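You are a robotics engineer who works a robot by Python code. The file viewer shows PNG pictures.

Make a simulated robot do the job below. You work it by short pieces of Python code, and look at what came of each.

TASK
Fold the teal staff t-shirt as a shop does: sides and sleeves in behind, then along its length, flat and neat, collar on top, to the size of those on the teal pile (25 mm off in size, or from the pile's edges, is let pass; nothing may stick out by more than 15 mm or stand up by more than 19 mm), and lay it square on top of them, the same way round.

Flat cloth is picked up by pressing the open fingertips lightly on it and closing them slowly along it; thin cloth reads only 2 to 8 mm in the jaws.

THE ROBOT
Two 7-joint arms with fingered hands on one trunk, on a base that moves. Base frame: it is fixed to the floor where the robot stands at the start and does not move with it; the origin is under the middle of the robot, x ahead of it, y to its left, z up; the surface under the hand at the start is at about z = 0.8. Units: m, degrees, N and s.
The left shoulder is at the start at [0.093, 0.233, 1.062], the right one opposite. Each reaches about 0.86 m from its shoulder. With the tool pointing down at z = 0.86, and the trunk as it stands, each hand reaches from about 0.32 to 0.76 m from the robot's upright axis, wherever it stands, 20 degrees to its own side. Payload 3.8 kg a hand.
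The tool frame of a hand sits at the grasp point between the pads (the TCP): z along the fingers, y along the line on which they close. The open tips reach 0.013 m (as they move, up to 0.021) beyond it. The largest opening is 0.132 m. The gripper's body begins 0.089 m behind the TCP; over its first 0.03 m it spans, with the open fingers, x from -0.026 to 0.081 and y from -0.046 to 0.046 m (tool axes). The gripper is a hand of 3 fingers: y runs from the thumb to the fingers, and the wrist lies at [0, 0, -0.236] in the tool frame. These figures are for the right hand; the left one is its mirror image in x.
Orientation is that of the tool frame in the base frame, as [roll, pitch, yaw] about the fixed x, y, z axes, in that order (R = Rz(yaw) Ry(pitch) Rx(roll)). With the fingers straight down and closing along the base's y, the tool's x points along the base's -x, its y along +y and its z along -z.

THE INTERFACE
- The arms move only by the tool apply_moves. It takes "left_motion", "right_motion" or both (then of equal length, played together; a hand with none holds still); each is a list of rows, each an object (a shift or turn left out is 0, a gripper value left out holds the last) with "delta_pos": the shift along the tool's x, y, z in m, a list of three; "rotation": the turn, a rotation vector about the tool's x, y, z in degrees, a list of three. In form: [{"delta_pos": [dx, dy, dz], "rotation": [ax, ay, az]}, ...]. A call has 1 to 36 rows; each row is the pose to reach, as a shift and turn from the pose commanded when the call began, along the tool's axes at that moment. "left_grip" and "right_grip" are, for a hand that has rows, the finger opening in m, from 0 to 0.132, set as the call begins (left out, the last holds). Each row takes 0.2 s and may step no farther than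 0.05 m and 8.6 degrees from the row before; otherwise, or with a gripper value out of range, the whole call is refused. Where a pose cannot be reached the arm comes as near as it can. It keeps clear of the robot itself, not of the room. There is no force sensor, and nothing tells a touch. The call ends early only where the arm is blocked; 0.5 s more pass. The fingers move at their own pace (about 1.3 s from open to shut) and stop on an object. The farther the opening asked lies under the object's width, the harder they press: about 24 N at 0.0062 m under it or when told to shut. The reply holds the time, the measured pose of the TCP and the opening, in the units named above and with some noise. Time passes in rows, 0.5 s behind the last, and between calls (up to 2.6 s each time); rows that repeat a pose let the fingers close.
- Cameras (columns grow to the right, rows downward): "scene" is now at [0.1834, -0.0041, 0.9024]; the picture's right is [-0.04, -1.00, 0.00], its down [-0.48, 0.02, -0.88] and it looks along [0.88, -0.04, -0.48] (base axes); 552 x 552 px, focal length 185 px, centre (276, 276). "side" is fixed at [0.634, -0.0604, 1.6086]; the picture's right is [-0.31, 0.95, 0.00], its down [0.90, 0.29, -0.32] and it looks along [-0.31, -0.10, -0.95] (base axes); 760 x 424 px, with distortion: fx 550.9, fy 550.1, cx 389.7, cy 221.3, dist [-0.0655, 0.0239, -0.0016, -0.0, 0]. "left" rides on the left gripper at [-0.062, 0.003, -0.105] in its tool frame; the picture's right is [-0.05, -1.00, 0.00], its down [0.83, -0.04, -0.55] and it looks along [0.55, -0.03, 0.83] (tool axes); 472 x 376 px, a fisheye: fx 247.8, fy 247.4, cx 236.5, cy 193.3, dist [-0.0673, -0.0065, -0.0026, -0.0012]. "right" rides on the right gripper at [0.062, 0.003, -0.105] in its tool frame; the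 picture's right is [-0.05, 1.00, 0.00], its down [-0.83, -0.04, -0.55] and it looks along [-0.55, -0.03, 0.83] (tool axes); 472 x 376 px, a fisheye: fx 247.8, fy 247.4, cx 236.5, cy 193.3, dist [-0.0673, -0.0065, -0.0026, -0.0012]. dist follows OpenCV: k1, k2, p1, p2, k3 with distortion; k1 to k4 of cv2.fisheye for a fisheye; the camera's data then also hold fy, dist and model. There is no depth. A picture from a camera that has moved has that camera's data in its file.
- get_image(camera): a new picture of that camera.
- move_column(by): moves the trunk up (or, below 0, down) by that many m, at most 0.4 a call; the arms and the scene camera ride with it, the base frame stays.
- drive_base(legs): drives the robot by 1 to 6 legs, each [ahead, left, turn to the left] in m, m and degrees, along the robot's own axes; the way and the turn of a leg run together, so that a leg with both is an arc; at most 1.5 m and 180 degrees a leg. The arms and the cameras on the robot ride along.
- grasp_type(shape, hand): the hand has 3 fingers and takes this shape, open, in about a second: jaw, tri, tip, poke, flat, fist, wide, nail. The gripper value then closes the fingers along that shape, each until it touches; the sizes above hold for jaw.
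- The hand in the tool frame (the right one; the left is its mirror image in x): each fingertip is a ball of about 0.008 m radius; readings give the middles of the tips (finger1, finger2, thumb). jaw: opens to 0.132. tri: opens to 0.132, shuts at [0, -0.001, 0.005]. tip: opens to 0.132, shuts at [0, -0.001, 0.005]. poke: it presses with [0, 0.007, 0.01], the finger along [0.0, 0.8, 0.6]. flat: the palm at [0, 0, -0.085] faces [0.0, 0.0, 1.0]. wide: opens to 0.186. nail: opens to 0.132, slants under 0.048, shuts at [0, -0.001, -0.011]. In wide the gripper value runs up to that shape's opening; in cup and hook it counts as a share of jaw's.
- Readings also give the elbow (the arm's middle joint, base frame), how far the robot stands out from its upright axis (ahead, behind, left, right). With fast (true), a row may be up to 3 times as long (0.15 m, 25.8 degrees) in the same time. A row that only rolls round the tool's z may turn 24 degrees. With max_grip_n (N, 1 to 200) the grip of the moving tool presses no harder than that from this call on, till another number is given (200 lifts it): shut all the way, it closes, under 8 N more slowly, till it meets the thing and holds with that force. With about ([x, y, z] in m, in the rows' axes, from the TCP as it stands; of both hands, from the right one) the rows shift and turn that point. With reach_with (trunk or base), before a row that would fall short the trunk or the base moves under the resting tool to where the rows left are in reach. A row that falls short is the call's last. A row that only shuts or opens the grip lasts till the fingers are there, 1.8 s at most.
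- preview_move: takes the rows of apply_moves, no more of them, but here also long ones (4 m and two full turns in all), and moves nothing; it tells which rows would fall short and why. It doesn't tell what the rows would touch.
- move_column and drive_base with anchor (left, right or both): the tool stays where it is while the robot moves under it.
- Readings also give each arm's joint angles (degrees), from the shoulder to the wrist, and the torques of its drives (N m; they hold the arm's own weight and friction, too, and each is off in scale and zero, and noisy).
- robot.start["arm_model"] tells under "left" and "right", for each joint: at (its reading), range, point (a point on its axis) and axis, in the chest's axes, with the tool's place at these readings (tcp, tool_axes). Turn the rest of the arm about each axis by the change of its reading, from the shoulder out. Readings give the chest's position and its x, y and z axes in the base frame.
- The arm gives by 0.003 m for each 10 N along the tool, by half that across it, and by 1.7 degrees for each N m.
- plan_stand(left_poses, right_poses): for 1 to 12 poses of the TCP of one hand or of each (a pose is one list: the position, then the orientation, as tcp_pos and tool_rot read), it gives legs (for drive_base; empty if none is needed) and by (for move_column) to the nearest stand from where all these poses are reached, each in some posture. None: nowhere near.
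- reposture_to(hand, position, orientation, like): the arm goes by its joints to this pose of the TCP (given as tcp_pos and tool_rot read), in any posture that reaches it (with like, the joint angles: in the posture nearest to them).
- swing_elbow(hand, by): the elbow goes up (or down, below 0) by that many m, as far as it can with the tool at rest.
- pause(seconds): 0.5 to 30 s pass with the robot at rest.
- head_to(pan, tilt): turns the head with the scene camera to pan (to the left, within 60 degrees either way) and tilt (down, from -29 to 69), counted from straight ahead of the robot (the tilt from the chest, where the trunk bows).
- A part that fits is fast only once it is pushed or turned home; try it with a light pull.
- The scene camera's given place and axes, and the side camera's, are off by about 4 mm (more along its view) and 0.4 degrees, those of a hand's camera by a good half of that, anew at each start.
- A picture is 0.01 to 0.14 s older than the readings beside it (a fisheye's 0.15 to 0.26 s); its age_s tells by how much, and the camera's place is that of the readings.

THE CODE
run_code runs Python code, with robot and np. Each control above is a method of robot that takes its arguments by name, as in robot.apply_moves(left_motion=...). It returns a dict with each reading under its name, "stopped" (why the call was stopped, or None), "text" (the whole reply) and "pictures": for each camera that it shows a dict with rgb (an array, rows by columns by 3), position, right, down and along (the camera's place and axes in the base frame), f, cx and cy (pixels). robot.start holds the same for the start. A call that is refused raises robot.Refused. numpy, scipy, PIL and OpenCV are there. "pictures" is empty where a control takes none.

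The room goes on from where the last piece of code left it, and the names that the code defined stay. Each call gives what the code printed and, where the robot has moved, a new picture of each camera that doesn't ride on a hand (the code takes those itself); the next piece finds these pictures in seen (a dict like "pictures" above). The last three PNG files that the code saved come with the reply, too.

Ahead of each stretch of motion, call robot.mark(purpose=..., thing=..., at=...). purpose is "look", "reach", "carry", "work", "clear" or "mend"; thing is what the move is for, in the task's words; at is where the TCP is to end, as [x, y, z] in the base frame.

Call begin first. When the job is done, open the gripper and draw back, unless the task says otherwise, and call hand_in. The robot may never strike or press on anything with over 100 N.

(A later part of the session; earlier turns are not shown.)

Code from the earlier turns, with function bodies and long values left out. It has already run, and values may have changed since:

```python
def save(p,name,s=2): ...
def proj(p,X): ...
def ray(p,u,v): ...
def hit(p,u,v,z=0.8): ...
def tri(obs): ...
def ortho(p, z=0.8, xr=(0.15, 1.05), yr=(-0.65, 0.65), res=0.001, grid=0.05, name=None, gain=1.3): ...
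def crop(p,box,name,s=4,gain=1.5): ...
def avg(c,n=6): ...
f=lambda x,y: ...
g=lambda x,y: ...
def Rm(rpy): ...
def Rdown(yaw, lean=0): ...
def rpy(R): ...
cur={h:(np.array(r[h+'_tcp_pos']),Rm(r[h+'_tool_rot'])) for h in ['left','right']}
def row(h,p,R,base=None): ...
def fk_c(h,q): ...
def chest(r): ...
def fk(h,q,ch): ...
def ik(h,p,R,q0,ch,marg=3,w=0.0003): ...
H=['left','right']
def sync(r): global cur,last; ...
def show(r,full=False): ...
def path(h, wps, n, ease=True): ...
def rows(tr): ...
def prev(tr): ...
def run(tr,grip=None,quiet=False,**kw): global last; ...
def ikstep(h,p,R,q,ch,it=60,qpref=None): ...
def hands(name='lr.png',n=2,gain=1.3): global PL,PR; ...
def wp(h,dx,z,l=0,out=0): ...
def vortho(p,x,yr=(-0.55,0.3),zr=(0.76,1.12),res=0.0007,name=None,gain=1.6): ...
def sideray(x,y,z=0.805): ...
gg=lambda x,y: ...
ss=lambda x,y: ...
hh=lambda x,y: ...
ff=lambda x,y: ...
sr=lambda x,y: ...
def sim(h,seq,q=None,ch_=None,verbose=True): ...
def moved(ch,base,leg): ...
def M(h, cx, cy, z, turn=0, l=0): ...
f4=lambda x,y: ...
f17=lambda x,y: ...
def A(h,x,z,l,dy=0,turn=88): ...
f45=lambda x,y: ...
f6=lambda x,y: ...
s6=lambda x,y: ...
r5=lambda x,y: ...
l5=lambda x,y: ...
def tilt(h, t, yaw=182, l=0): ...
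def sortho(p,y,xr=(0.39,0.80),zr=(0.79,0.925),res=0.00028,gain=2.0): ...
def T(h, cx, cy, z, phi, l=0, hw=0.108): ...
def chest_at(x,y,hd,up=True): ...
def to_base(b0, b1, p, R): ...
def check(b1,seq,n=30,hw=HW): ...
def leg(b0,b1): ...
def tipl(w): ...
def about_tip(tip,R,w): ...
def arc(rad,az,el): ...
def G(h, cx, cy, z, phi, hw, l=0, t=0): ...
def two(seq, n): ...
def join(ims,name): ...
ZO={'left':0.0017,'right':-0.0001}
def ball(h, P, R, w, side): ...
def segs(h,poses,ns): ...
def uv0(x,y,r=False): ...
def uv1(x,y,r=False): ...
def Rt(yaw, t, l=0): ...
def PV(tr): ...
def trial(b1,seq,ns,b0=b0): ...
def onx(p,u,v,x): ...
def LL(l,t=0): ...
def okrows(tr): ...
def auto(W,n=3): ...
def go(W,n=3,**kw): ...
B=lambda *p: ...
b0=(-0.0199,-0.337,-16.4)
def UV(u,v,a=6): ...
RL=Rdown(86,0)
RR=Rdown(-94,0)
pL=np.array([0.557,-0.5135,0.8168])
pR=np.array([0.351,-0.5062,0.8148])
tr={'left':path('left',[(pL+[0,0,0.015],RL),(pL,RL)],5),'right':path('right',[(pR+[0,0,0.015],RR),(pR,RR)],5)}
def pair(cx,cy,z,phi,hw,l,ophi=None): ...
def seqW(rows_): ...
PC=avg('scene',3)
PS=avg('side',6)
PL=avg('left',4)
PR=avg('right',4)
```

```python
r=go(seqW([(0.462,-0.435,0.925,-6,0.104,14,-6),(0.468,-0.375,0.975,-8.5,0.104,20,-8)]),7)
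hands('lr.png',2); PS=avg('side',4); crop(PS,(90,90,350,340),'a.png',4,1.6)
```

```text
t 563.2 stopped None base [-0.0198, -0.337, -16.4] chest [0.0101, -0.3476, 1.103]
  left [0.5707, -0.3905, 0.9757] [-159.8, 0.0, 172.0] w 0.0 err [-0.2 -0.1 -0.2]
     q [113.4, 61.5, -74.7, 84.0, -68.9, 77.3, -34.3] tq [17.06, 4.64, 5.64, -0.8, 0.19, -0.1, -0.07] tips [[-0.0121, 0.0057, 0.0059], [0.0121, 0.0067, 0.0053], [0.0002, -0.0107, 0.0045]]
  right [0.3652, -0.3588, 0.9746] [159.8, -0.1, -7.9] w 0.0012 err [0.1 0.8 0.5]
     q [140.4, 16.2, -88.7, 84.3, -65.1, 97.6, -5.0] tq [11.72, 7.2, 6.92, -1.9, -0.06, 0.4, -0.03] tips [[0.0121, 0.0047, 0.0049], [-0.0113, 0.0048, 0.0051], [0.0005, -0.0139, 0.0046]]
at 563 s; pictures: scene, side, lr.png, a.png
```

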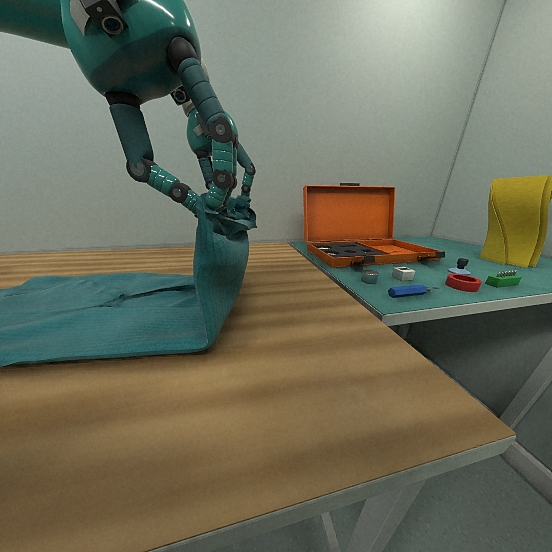

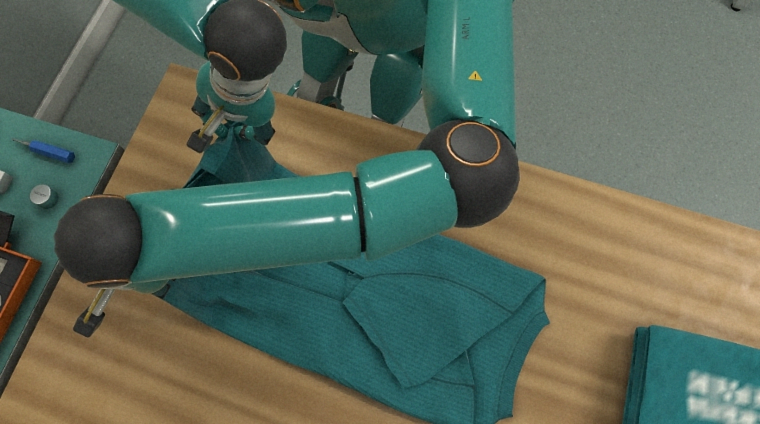

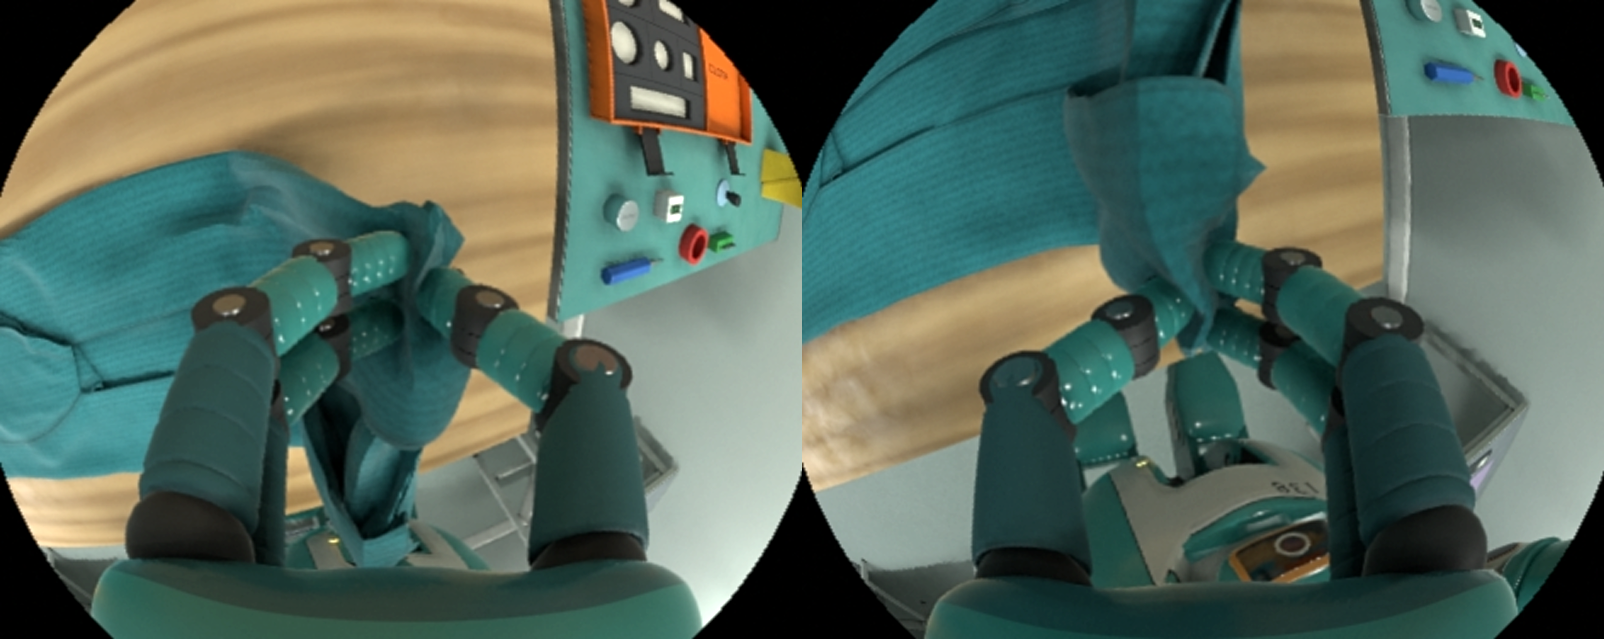

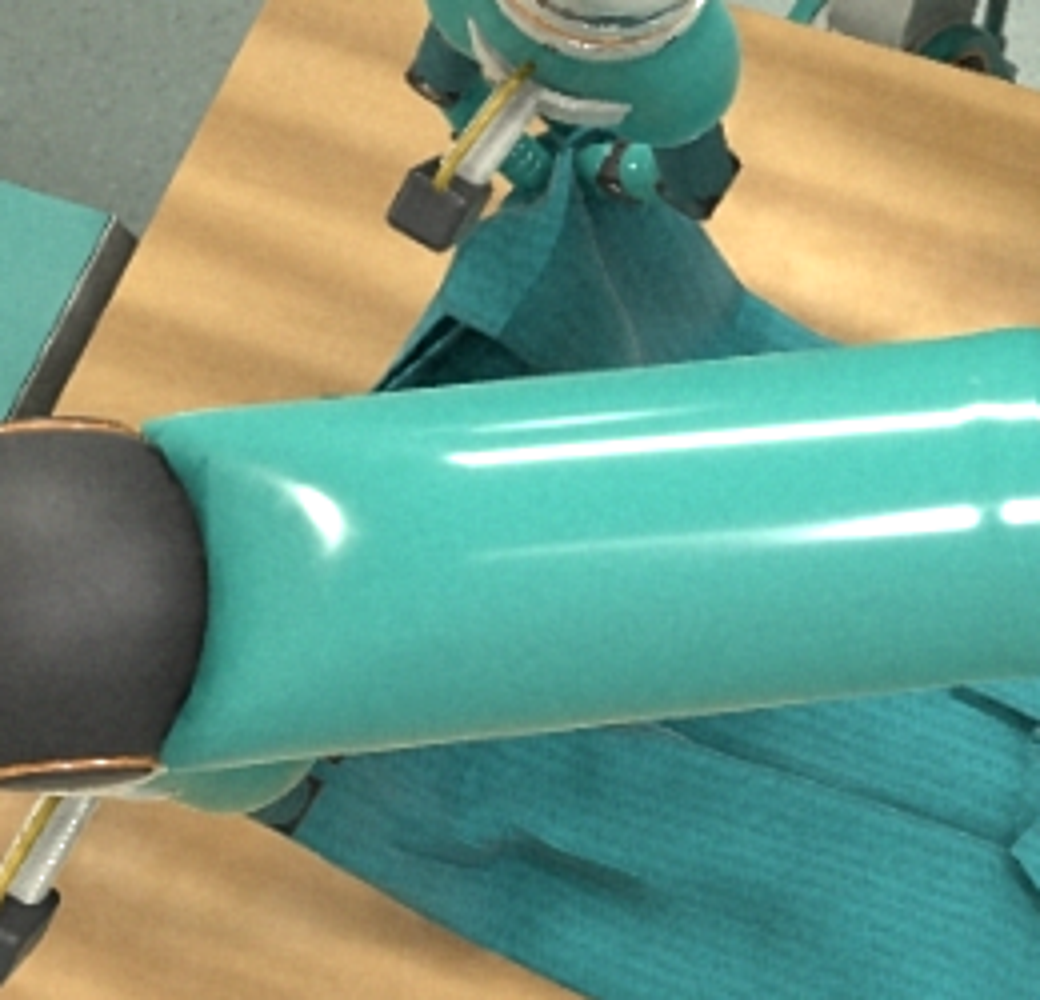

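```python
def uv(p,a=6):
    s,c=np.sin(np.radians(a)),np.cos(np.radians(a)); return np.round([s*p[0]+c*p[1],c*p[0]-s*p[1]],4)
ortho(PS,0.808,(0.33,0.68),(-0.15,0.2),0.0004,0.02,'o.png',1.6)
for px in [(549.5,322.5),(513,417),(545.5,278)]:
    p=hit(PS,*px,0.805); print(p,uv(p))
b1=(0.016,-0.005,-16.4)
print(leg(b0,b1))
robot.mark(purpose='work',thing='teal staff t-shirt: fold the hem over to the shoulders',at=[0.508,0.035,0.84])
r=robot.drive_base(legs=[leg(b0,b1)]); sync(r); show(r)
hands('lr.png',2)
```

```text
[0.452 0.126 0.805] [0.173 0.436]
[0.596 0.107 0.805] [0.169 0.582]
[0.389 0.106 0.805] [0.146 0.376]
[-0.05929799198584691, 0.3286282978479584, 0.0]
t 567.0 stopped None base [0.0194, -0.0056, -16.2] chest [0.0466, -0.0154, 1.1031]
  left [0.6075, -0.0576, 0.9757] [-159.8, 0.0, 172.0] w 0.0 err [0. 0. 0.]
     q [113.4, 61.5, -74.7, 83.8, -69.0, 77.4, -34.4] tq [16.22, 4.87, 5.5, -0.3, 0.16, -0.08, -0.04] tips [[-0.0121, 0.0057, 0.0059], [0.0121, 0.0067, 0.0053], [0.0002, -0.0107, 0.0045]]
  right [0.4018, -0.0265, 0.9742] [159.9, -0.2, -7.9] w 0.0012 err [0. 0. 0.]
     q [140.4, 16.2, -88.8, 84.4, -65.2, 97.5, -5.0] tq [11.85, 7.06, 7.17, -1.97, 0.0, 0.45, -0.04] tips [[0.0121, 0.0047, 0.0049], [-0.0113, 0.0048, 0.0051], [0.0005, -0.0139, 0.0046]]
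at 567 s; pictures: scene, side, o.png, lr.png
```

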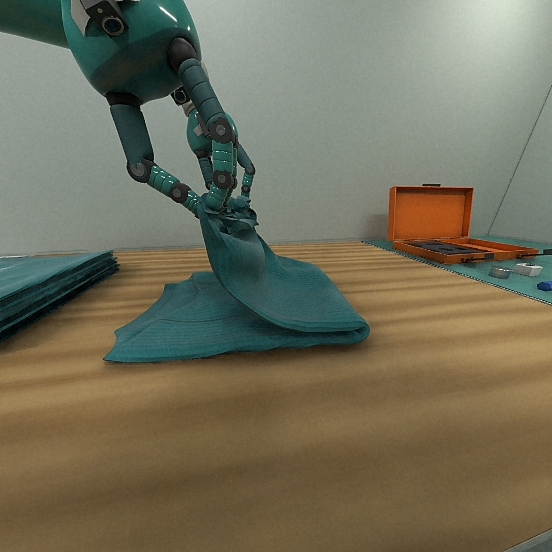

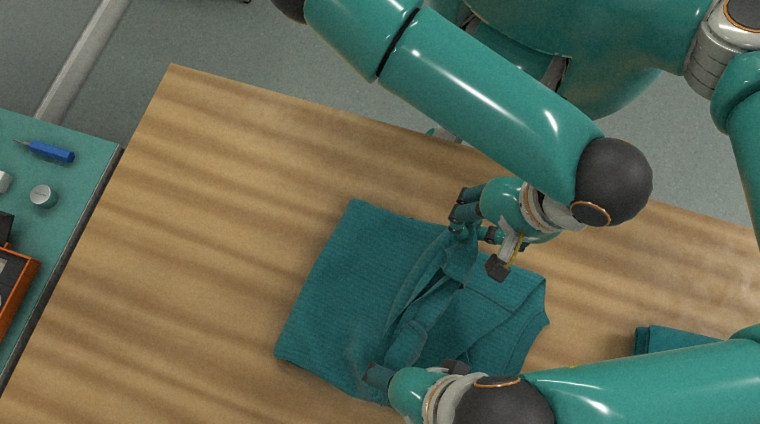

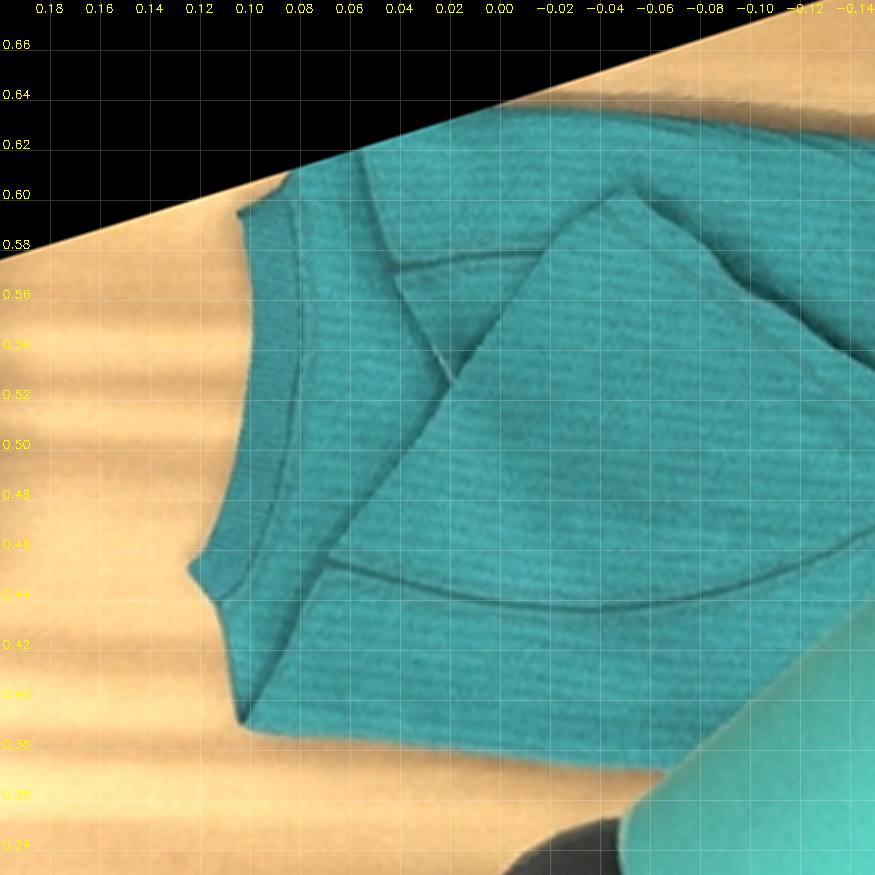

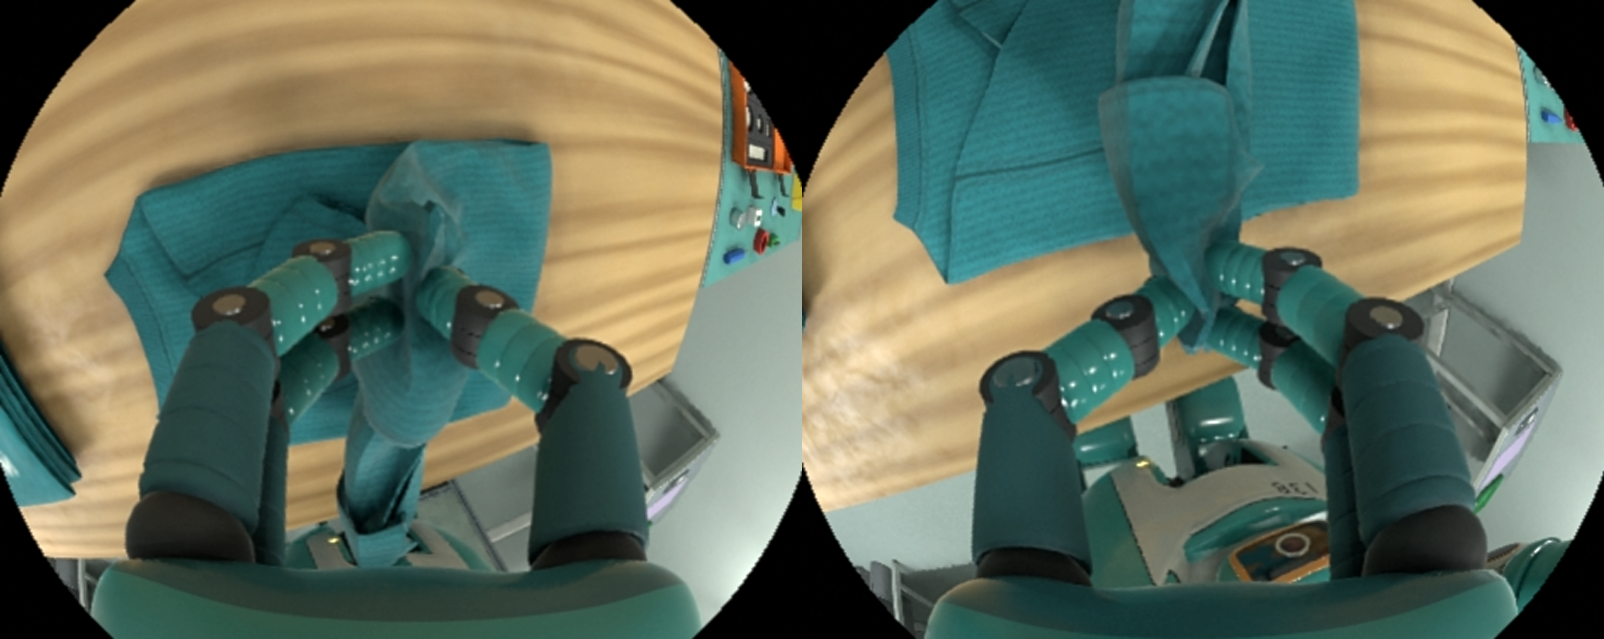

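```python
PS=avg('side',6)
ortho(PS,0.82,(0.3,0.68),(-0.26,0.2),0.0005,0.02,'o.png',1.6)
for px in [(352,199),(274,353)]:
    p=hit(PS,*px,0.82); print('fold',p,uv(p))
for n,px in [('neck far',(106/1.7,273/1.7)),('sh far',(137/1.7,197/1.7)),('fold far',(548/1.7,145/1.7))]:
    p=hit(PL,*px,0.805 if 'fold' not in n else 0.82); print(n,p,uv(p))
for n,px in [('neck near',((894-802.4)/1.7,217/1.7)),('sh near',((948-802.4)/1.7,283/1.7)),('fold near',((1358-802.4)/1.7,192/1.7))]:
    p=hit(PR,*px,0.805 if 'fold' not in n else 0.82); print(n,p,uv(p))
print([uv(cur[h][0]) for h in H])
```

```text
fold [ 0.363 -0.209  0.82 ] [-0.17   0.383]
fold [ 0.616 -0.237  0.82 ] [-0.172  0.638]
neck far [0.587 0.102 0.805] [0.163 0.573]
sh far [0.63  0.06  0.805] [0.125 0.62 ]
fold far [ 0.612 -0.234  0.82 ] [-0.169  0.633]
neck near [0.445 0.126 0.805] [0.172 0.43 ]
sh near [0.383 0.106 0.805] [0.146 0.37 ]
fold near [ 0.355 -0.206  0.82 ] [-0.168  0.375]
[array([0.006, 0.61 ]), array([0.016, 0.402])]
at 567 s; pictures: o.png
```

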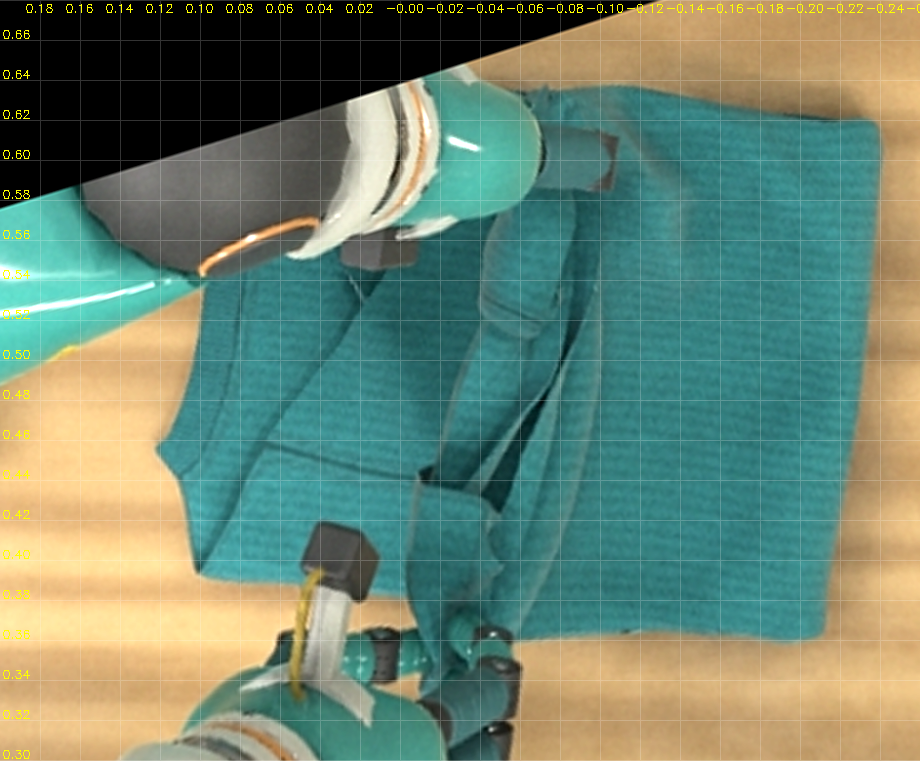

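```python
def S(u,z,l=20,phi=-9.5,v=0.504,hw=0.104,o=-8): return (*UV(u,v),z,phi,hw,l,o)
r=go(seqW([S(-0.07,1.035),S(-0.16,1.055)]),7)
PS=avg('side',3); PC=avg('scene',2); hands('lr.png',1)
```

```text
t 569.2 stopped None base [0.0194, -0.0053, -16.2] chest [0.0464, -0.0143, 1.103]
  left [0.587, -0.2286, 1.0562] [-160.0, 0.1, 171.9] w 0.0 err [-0.1  0.4  0.3]
     q [127.4, 31.9, -74.0, 51.8, -68.8, 85.5, -31.8] tq [18.64, 6.12, 3.96, -0.08, 0.1, -0.3, -0.05] tips [[-0.0121, 0.0057, 0.0059], [0.0121, 0.0067, 0.0053], [0.0002, -0.0107, 0.0045]]
  right [0.3813, -0.1941, 1.0539] [160.0, -0.2, -7.8] w 0.0012 err [-0.6  0.5 -0.2]
     q [144.9, 47.5, -90.2, 105.9, -62.1, 101.1, -14.2] tq [11.0, 3.22, 6.51, -2.38, -0.04, 0.58, 0.0] tips [[0.0121, 0.0047, 0.0049], [-0.0113, 0.0048, 0.0051], [0.0005, -0.0139, 0.0046]]
at 569 s; pictures: scene, side, lr.png
```

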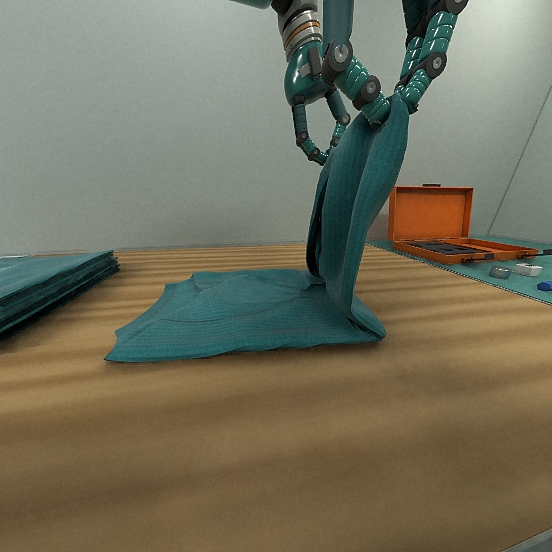

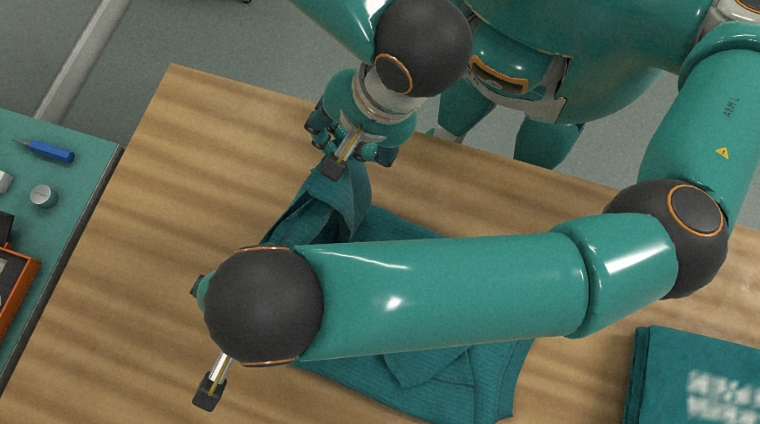

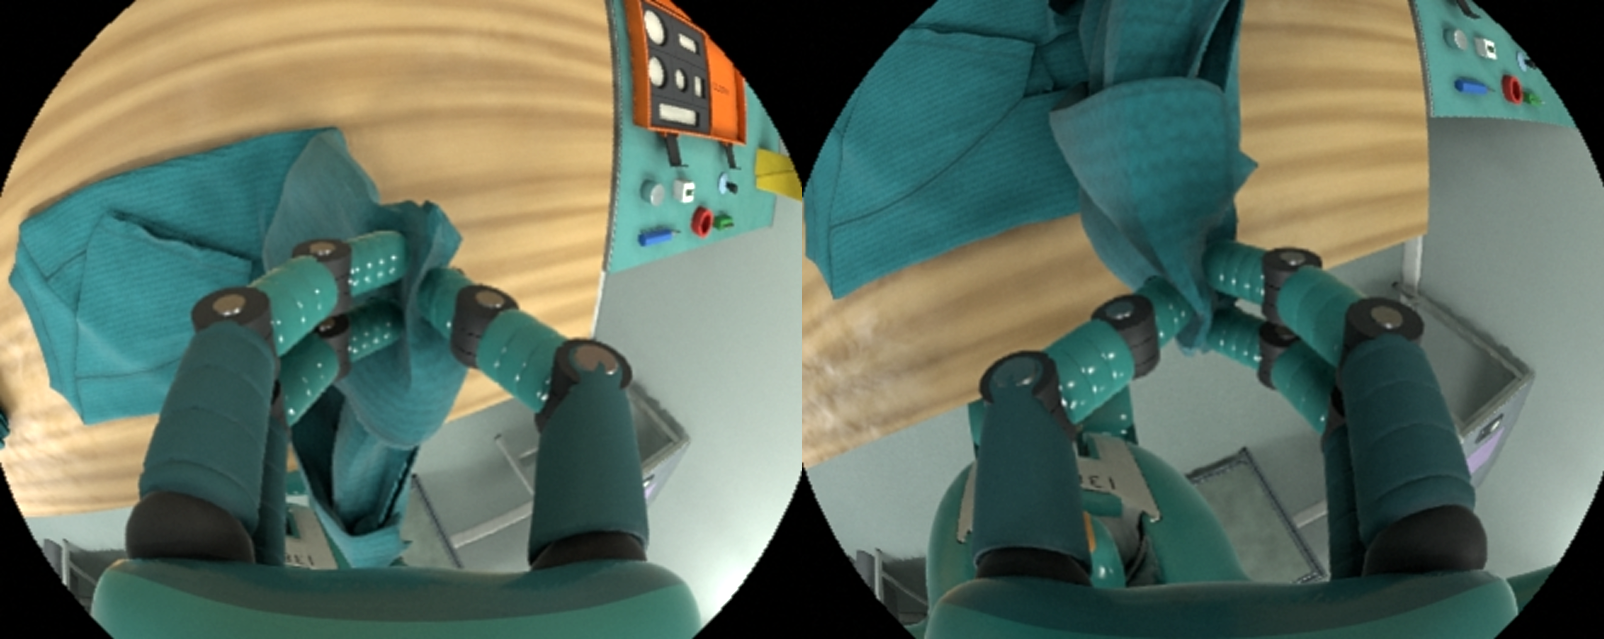

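```python
robot.mark(purpose='work',thing='teal staff t-shirt: fold the hem over to the shoulders',at=[*UV(0.078,0.503),0.845])
r=go(seqW([S(-0.09,1.03),S(-0.018,0.972),S(0.04,0.91,21),S(0.076,0.85,22,v=0.503)]),14)
PS=avg('side',5); hands('lr.png',2)
ortho(PS,0.82,(0.3,0.68),(-0.28,0.2),0.0005,0.02,'o.png',1.6)
```

```text
t 572.6 stopped None base [0.0194, -0.0054, -16.2] chest [0.0465, -0.0147, 1.1026]
  left [0.6109, 0.0065, 0.8508] [-158.2, -0.1, 172.2] w 0.0 err [ 0.1  0.7 -0.1]
     q [98.4, 68.4, -77.0, 90.1, -72.7, 64.1, -42.3] tq [13.86, 6.33, 5.59, 0.67, 0.14, -0.1, -0.07] tips [[-0.0121, 0.0057, 0.0059], [0.0121, 0.0067, 0.0053], [0.0002, -0.0107, 0.0045]]
  right [0.4051, 0.0411, 0.849] [158.2, 0.0, -8.1] w 0.0012 err [-0.5  0.9 -0.1]
     q [133.1, -3.2, -97.4, 67.6, -69.4, 90.2, -5.2] tq [11.63, 7.51, 6.2, -1.53, -0.03, 0.33, -0.02] tips [[0.0121, 0.0047, 0.0049], [-0.0113, 0.0048, 0.0051], [0.0005, -0.0139, 0.0046]]
at 573 s; pictures: scene, side, lr.png, o.png
```

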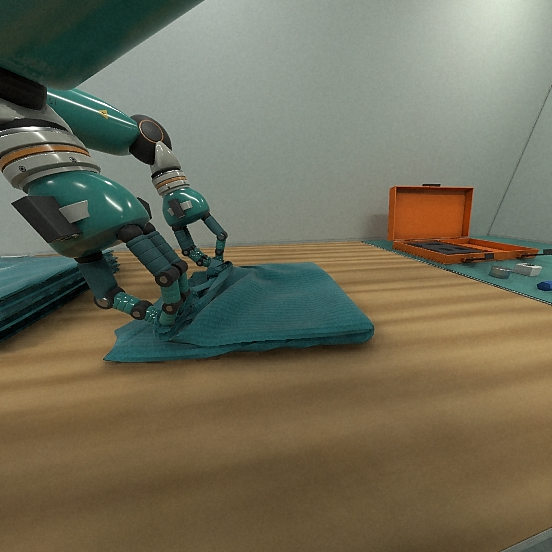

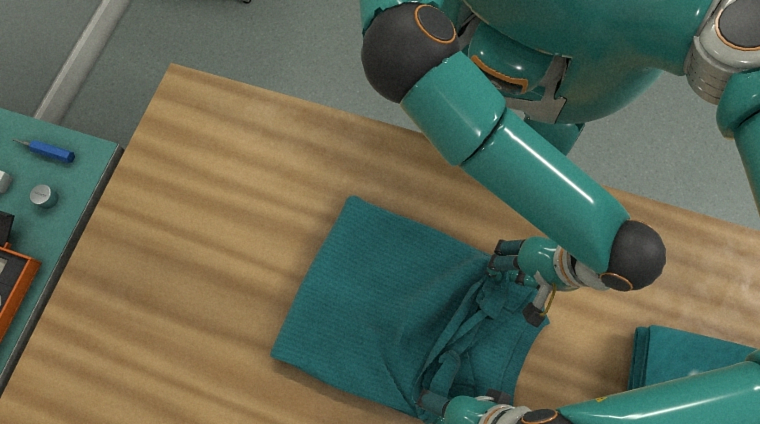

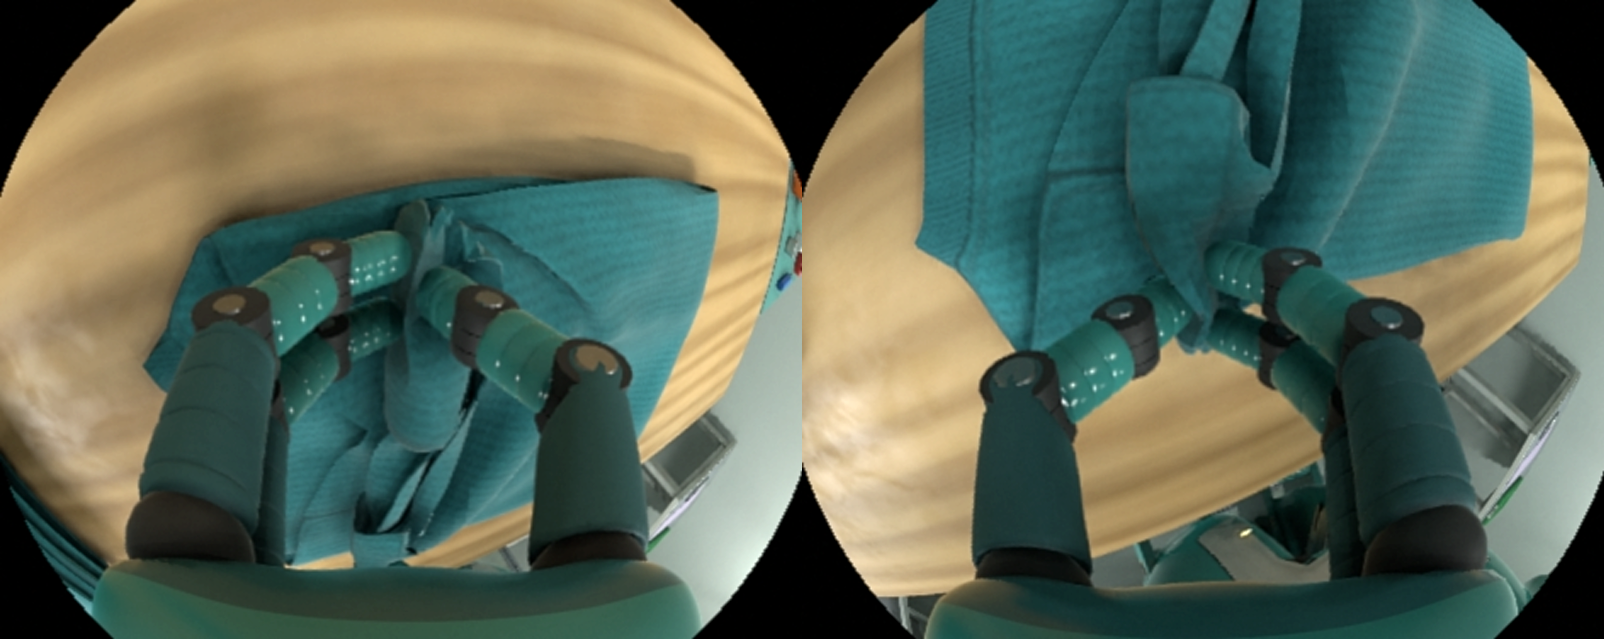

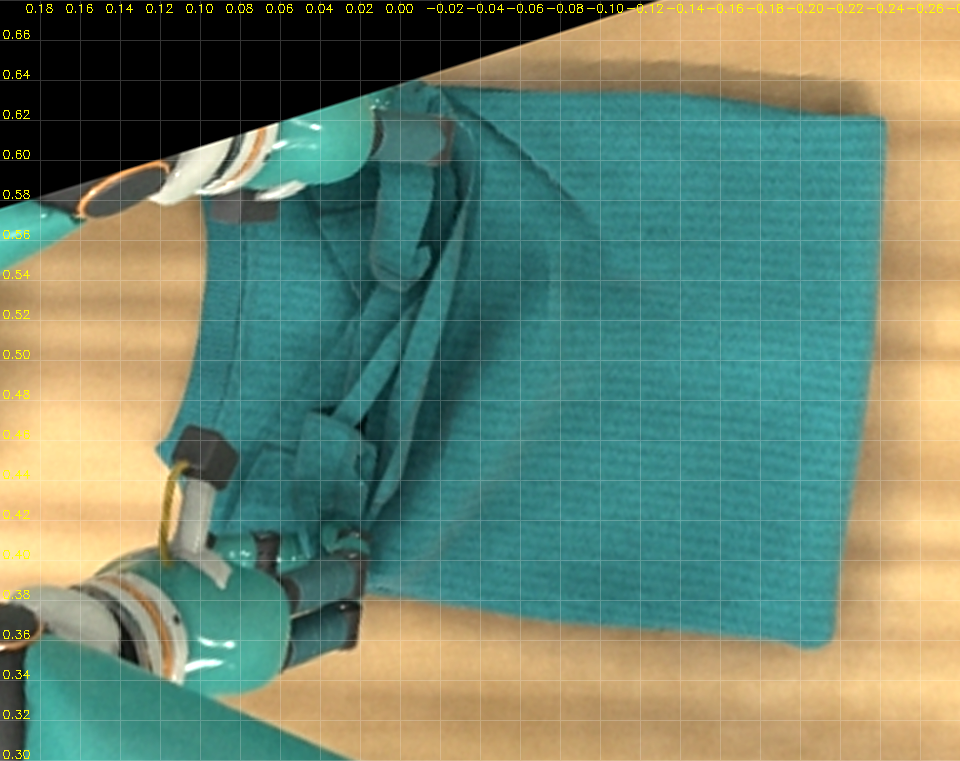

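```python
r=go(seqW([S(0.079,0.838,20,v=0.503)]),3,quiet=True)
robot.mark(purpose='clear',thing='teal staff t-shirt: let go of the hem',at=[*UV(0.09,0.503),0.89])
r=run({h:[cur[h]]*3 for h in H},grip=0.03,quiet=True)
r=go(seqW([S(0.088,0.862,17,v=0.503),S(0.094,0.89,12,v=0.503)]),5)
PS=avg('side',5); hands('lr.png',2); PC=avg('scene',3); crop(PC,(80,230,400,380),'b.png',4,1.4)
ortho(PS,0.82,(0.3,0.68),(-0.28,0.2),0.0005,0.02,'o.png',1.6)
```

```text
t 576.5 stopped None base [0.0194, -0.0054, -16.2] chest [0.0462, -0.0146, 1.1034]
  left [0.6125, 0.0241, 0.8912] [-168.1, -0.1, 172.1] w 0.0304 err [-0.1  0.4  0.3]
     q [105.9, 67.8, -78.7, 90.1, -75.9, 75.3, -37.2] tq [15.11, 5.36, 5.54, -0.31, 0.12, 0.04, -0.11] tips [[-0.0121, 0.0229, 0.005], [0.0125, 0.0225, 0.0047], [-0.0005, -0.0242, 0.0044]]
  right [0.407, 0.0589, 0.8895] [167.9, -0.1, -8.0] w 0.0305 err [-0.5  0.8  0.4]
     q [135.9, 3.7, -92.7, 74.7, -68.0, 84.5, -3.7] tq [11.91, 7.23, 6.84, -1.84, -0.03, 0.31, -0.01] tips [[0.0125, 0.0235, 0.0052], [-0.0121, 0.0231, 0.0059], [-0.0003, -0.0246, 0.0046]]
at 577 s; pictures: scene, side, lr.png, b.png, o.png
```

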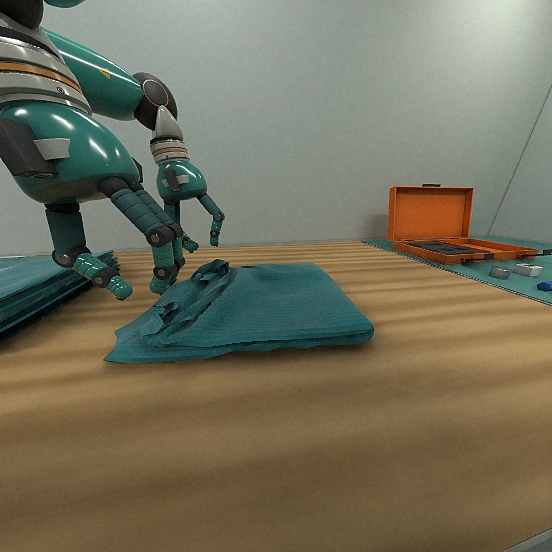

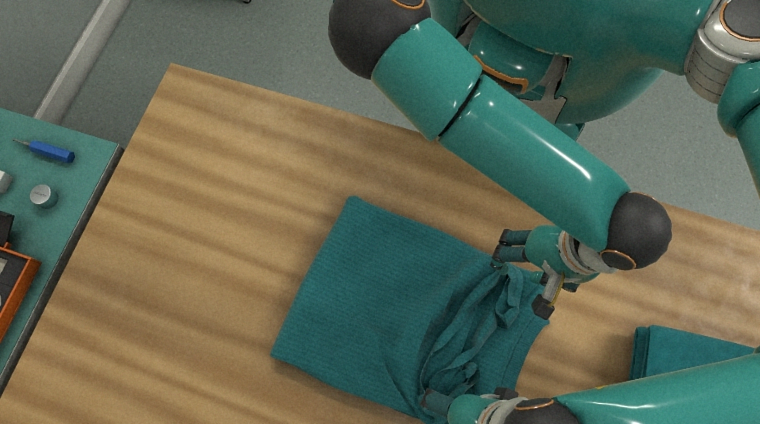

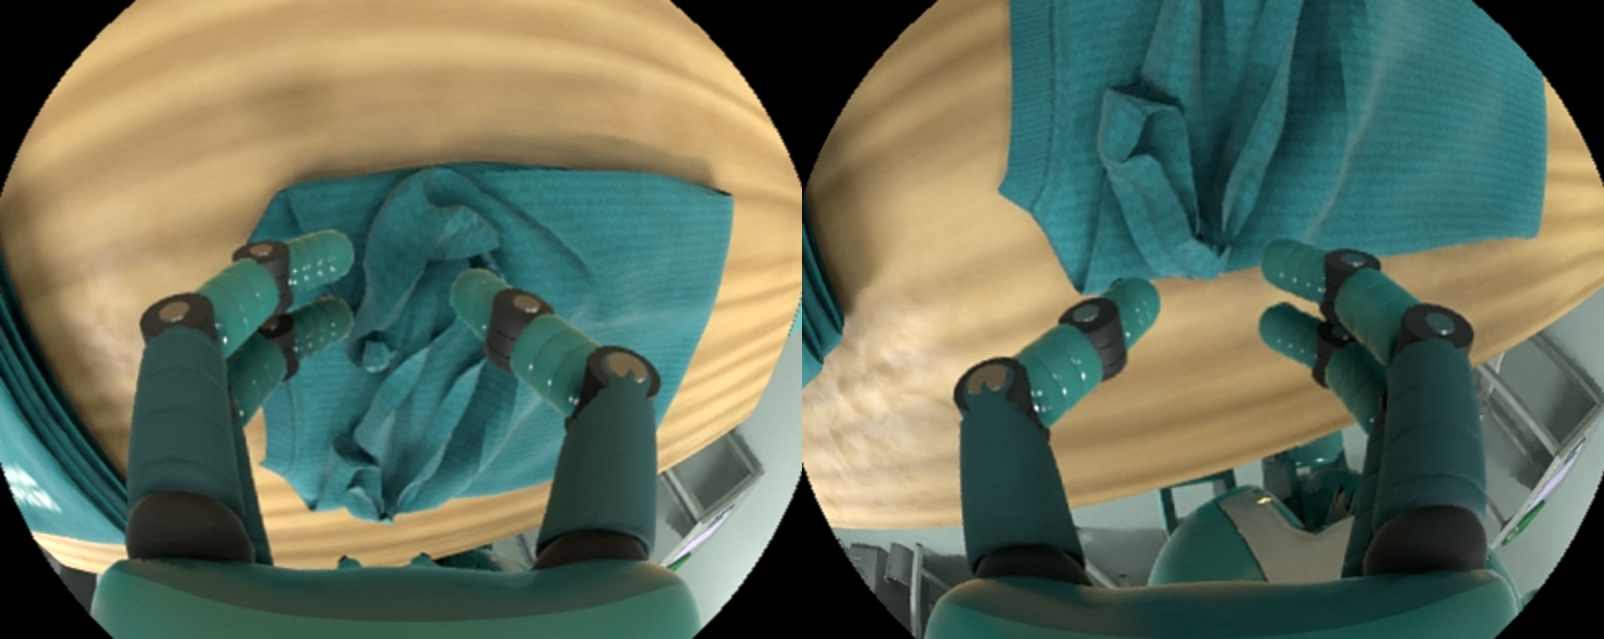

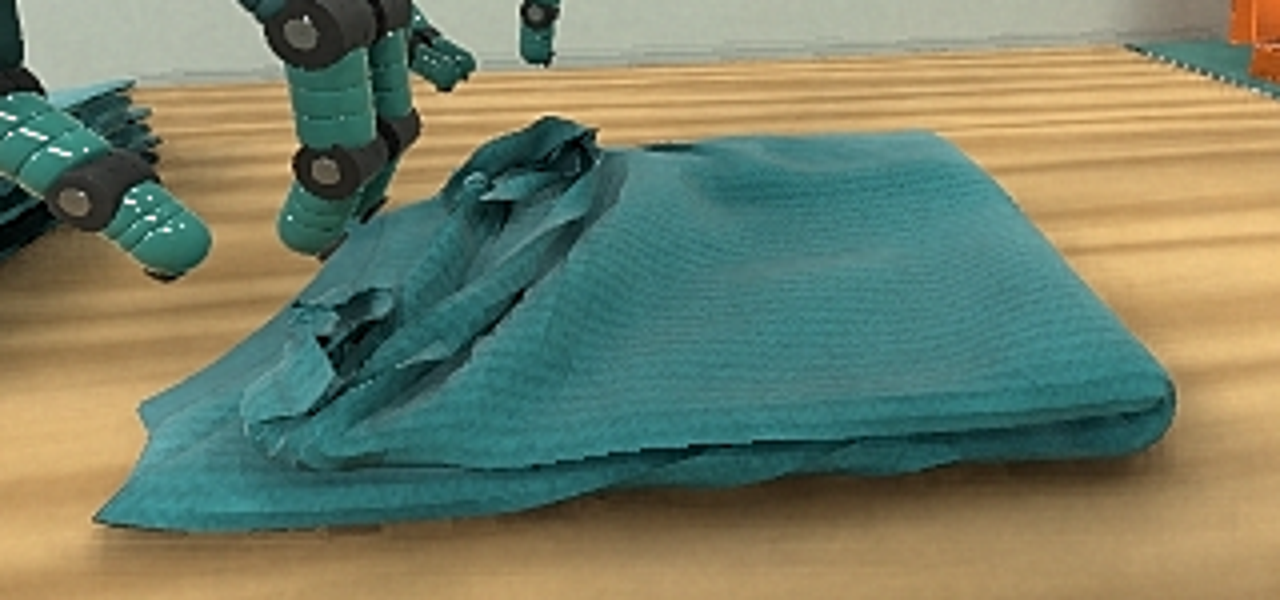

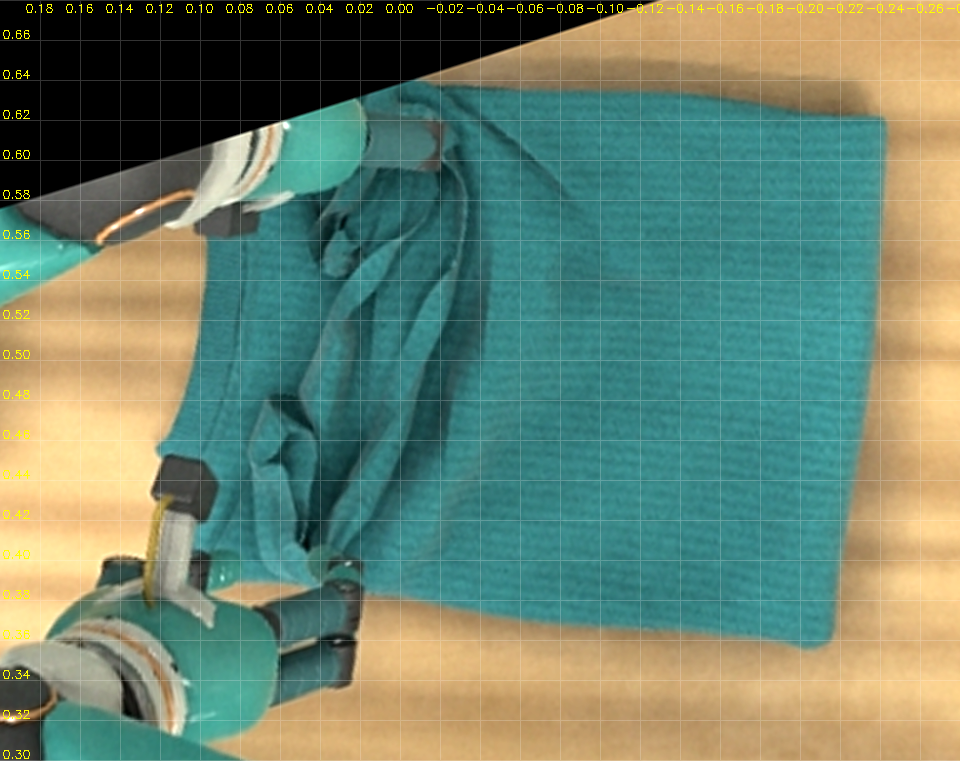

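```python
robot.mark(purpose='work',thing='teal staff t-shirt: smooth the hem flat',at=[*UV(0.15,0.505),0.83])
RsL=Rdown(84,-13)
BL=lambda u,v,z,w=0.02: ball('left',(*UV(u,v),z),RsL,w,1)
pin=np.array([*UV(-0.115,0.503),0.819])
W={'right':[((0.43,-0.03,0.905),Rdown(-125,5)),((0.475,-0.15,0.885),Rdown(-175,0)),(pin+[0,0,0.03],Rdown(-186)),(pin,Rdown(-186))],
   'left':[BL(0.08,0.59,0.90),BL(0.03,0.54,0.895),BL(0.0,0.505,0.875)]}
r=go(W,10,grip={'right':0.115,'left':0.02})
if r:
    tr={'left':path('left',[BL(-0.008,0.505,0.845),BL(0.005,0.505,0.829),BL(0.07,0.505,0.827),BL(0.135,0.505,0.823),BL(0.16,0.505,0.835),BL(0.16,0.51,0.88)],15)}
    print(PV(tr),okrows(tr)); r=run(tr)
    PS=avg('side',5); hands('lr.png',2); PC=avg('scene',3); crop(PC,(80,230,400,380),'b.png',4,1.4)
    ortho(PS,0.82,(0.3,0.68),(-0.28,0.2),0.0005,0.02,'o.png',1.6)
```

```text
t 580.6 stopped None base [0.0193, -0.0054, -16.2] chest [0.0464, -0.0146, 1.1023]
  left [0.4997, -0.0689, 0.8858] [-166.8, 0.1, 174.2] w 0.0219 err [-0.8  0.7  0.1]
     q [109.8, 60.8, -80.2, 109.1, -82.9, 69.9, -7.7] tq [14.27, 4.82, 5.89, 0.14, -0.07, -0.18, -0.02] tips [[-0.0123, 0.0185, 0.0055], [0.0119, 0.0187, 0.0045], [0.0001, -0.0193, 0.0046]]
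  right [0.4881, -0.1667, 0.8203] [179.9, 0.0, -96.1] w 0.1137 err [-0.1  0.2  1.3]
     q [126.6, 38.0, -109.0, 91.6, -71.9, 61.0, 61.8] tq [12.31, 3.36, 5.88, -1.41, 0.0, 0.06, -0.1] tips [[0.0113, 0.0666, 0.005], [-0.0116, 0.0653, 0.005], [0.0005, -0.0665, 0.0035]]
OK True
t 584.1 stopped None base [0.0193, -0.0054, -16.2] chest [0.0462, -0.0144, 1.1026]
  left [0.5217, 0.09, 0.8921] [-166.9, 0.2, 174.1] w 0.0216 err [-0.5  1.   1.4]
     q [103.3, 87.0, -79.2, 117.1, -76.5, 68.8, -28.1] tq [10.41, 5.19, 5.16, -0.6, 0.09, -0.01, -0.06] tips [[-0.0123, 0.0185, 0.0055], [0.0119, 0.0187, 0.0045], [0.0001, -0.0193, 0.0046]]
  right [0.4882, -0.1666, 0.8201] [179.8, 0.0, -96.1] w 0.1147 err [-0.   0.3  1.1]
     q [126.5, 37.9, -109.0, 91.5, -71.9, 61.0, 61.7] tq [12.65, 3.6, 5.75, -1.16, -0.05, -0.06, -0.03] tips [[0.0114, 0.0647, 0.0053], [-0.0116, 0.0653, 0.005], [0.0005, -0.0665, 0.0035]]
at 584 s; pictures: scene, side, lr.png, b.png, o.png
```

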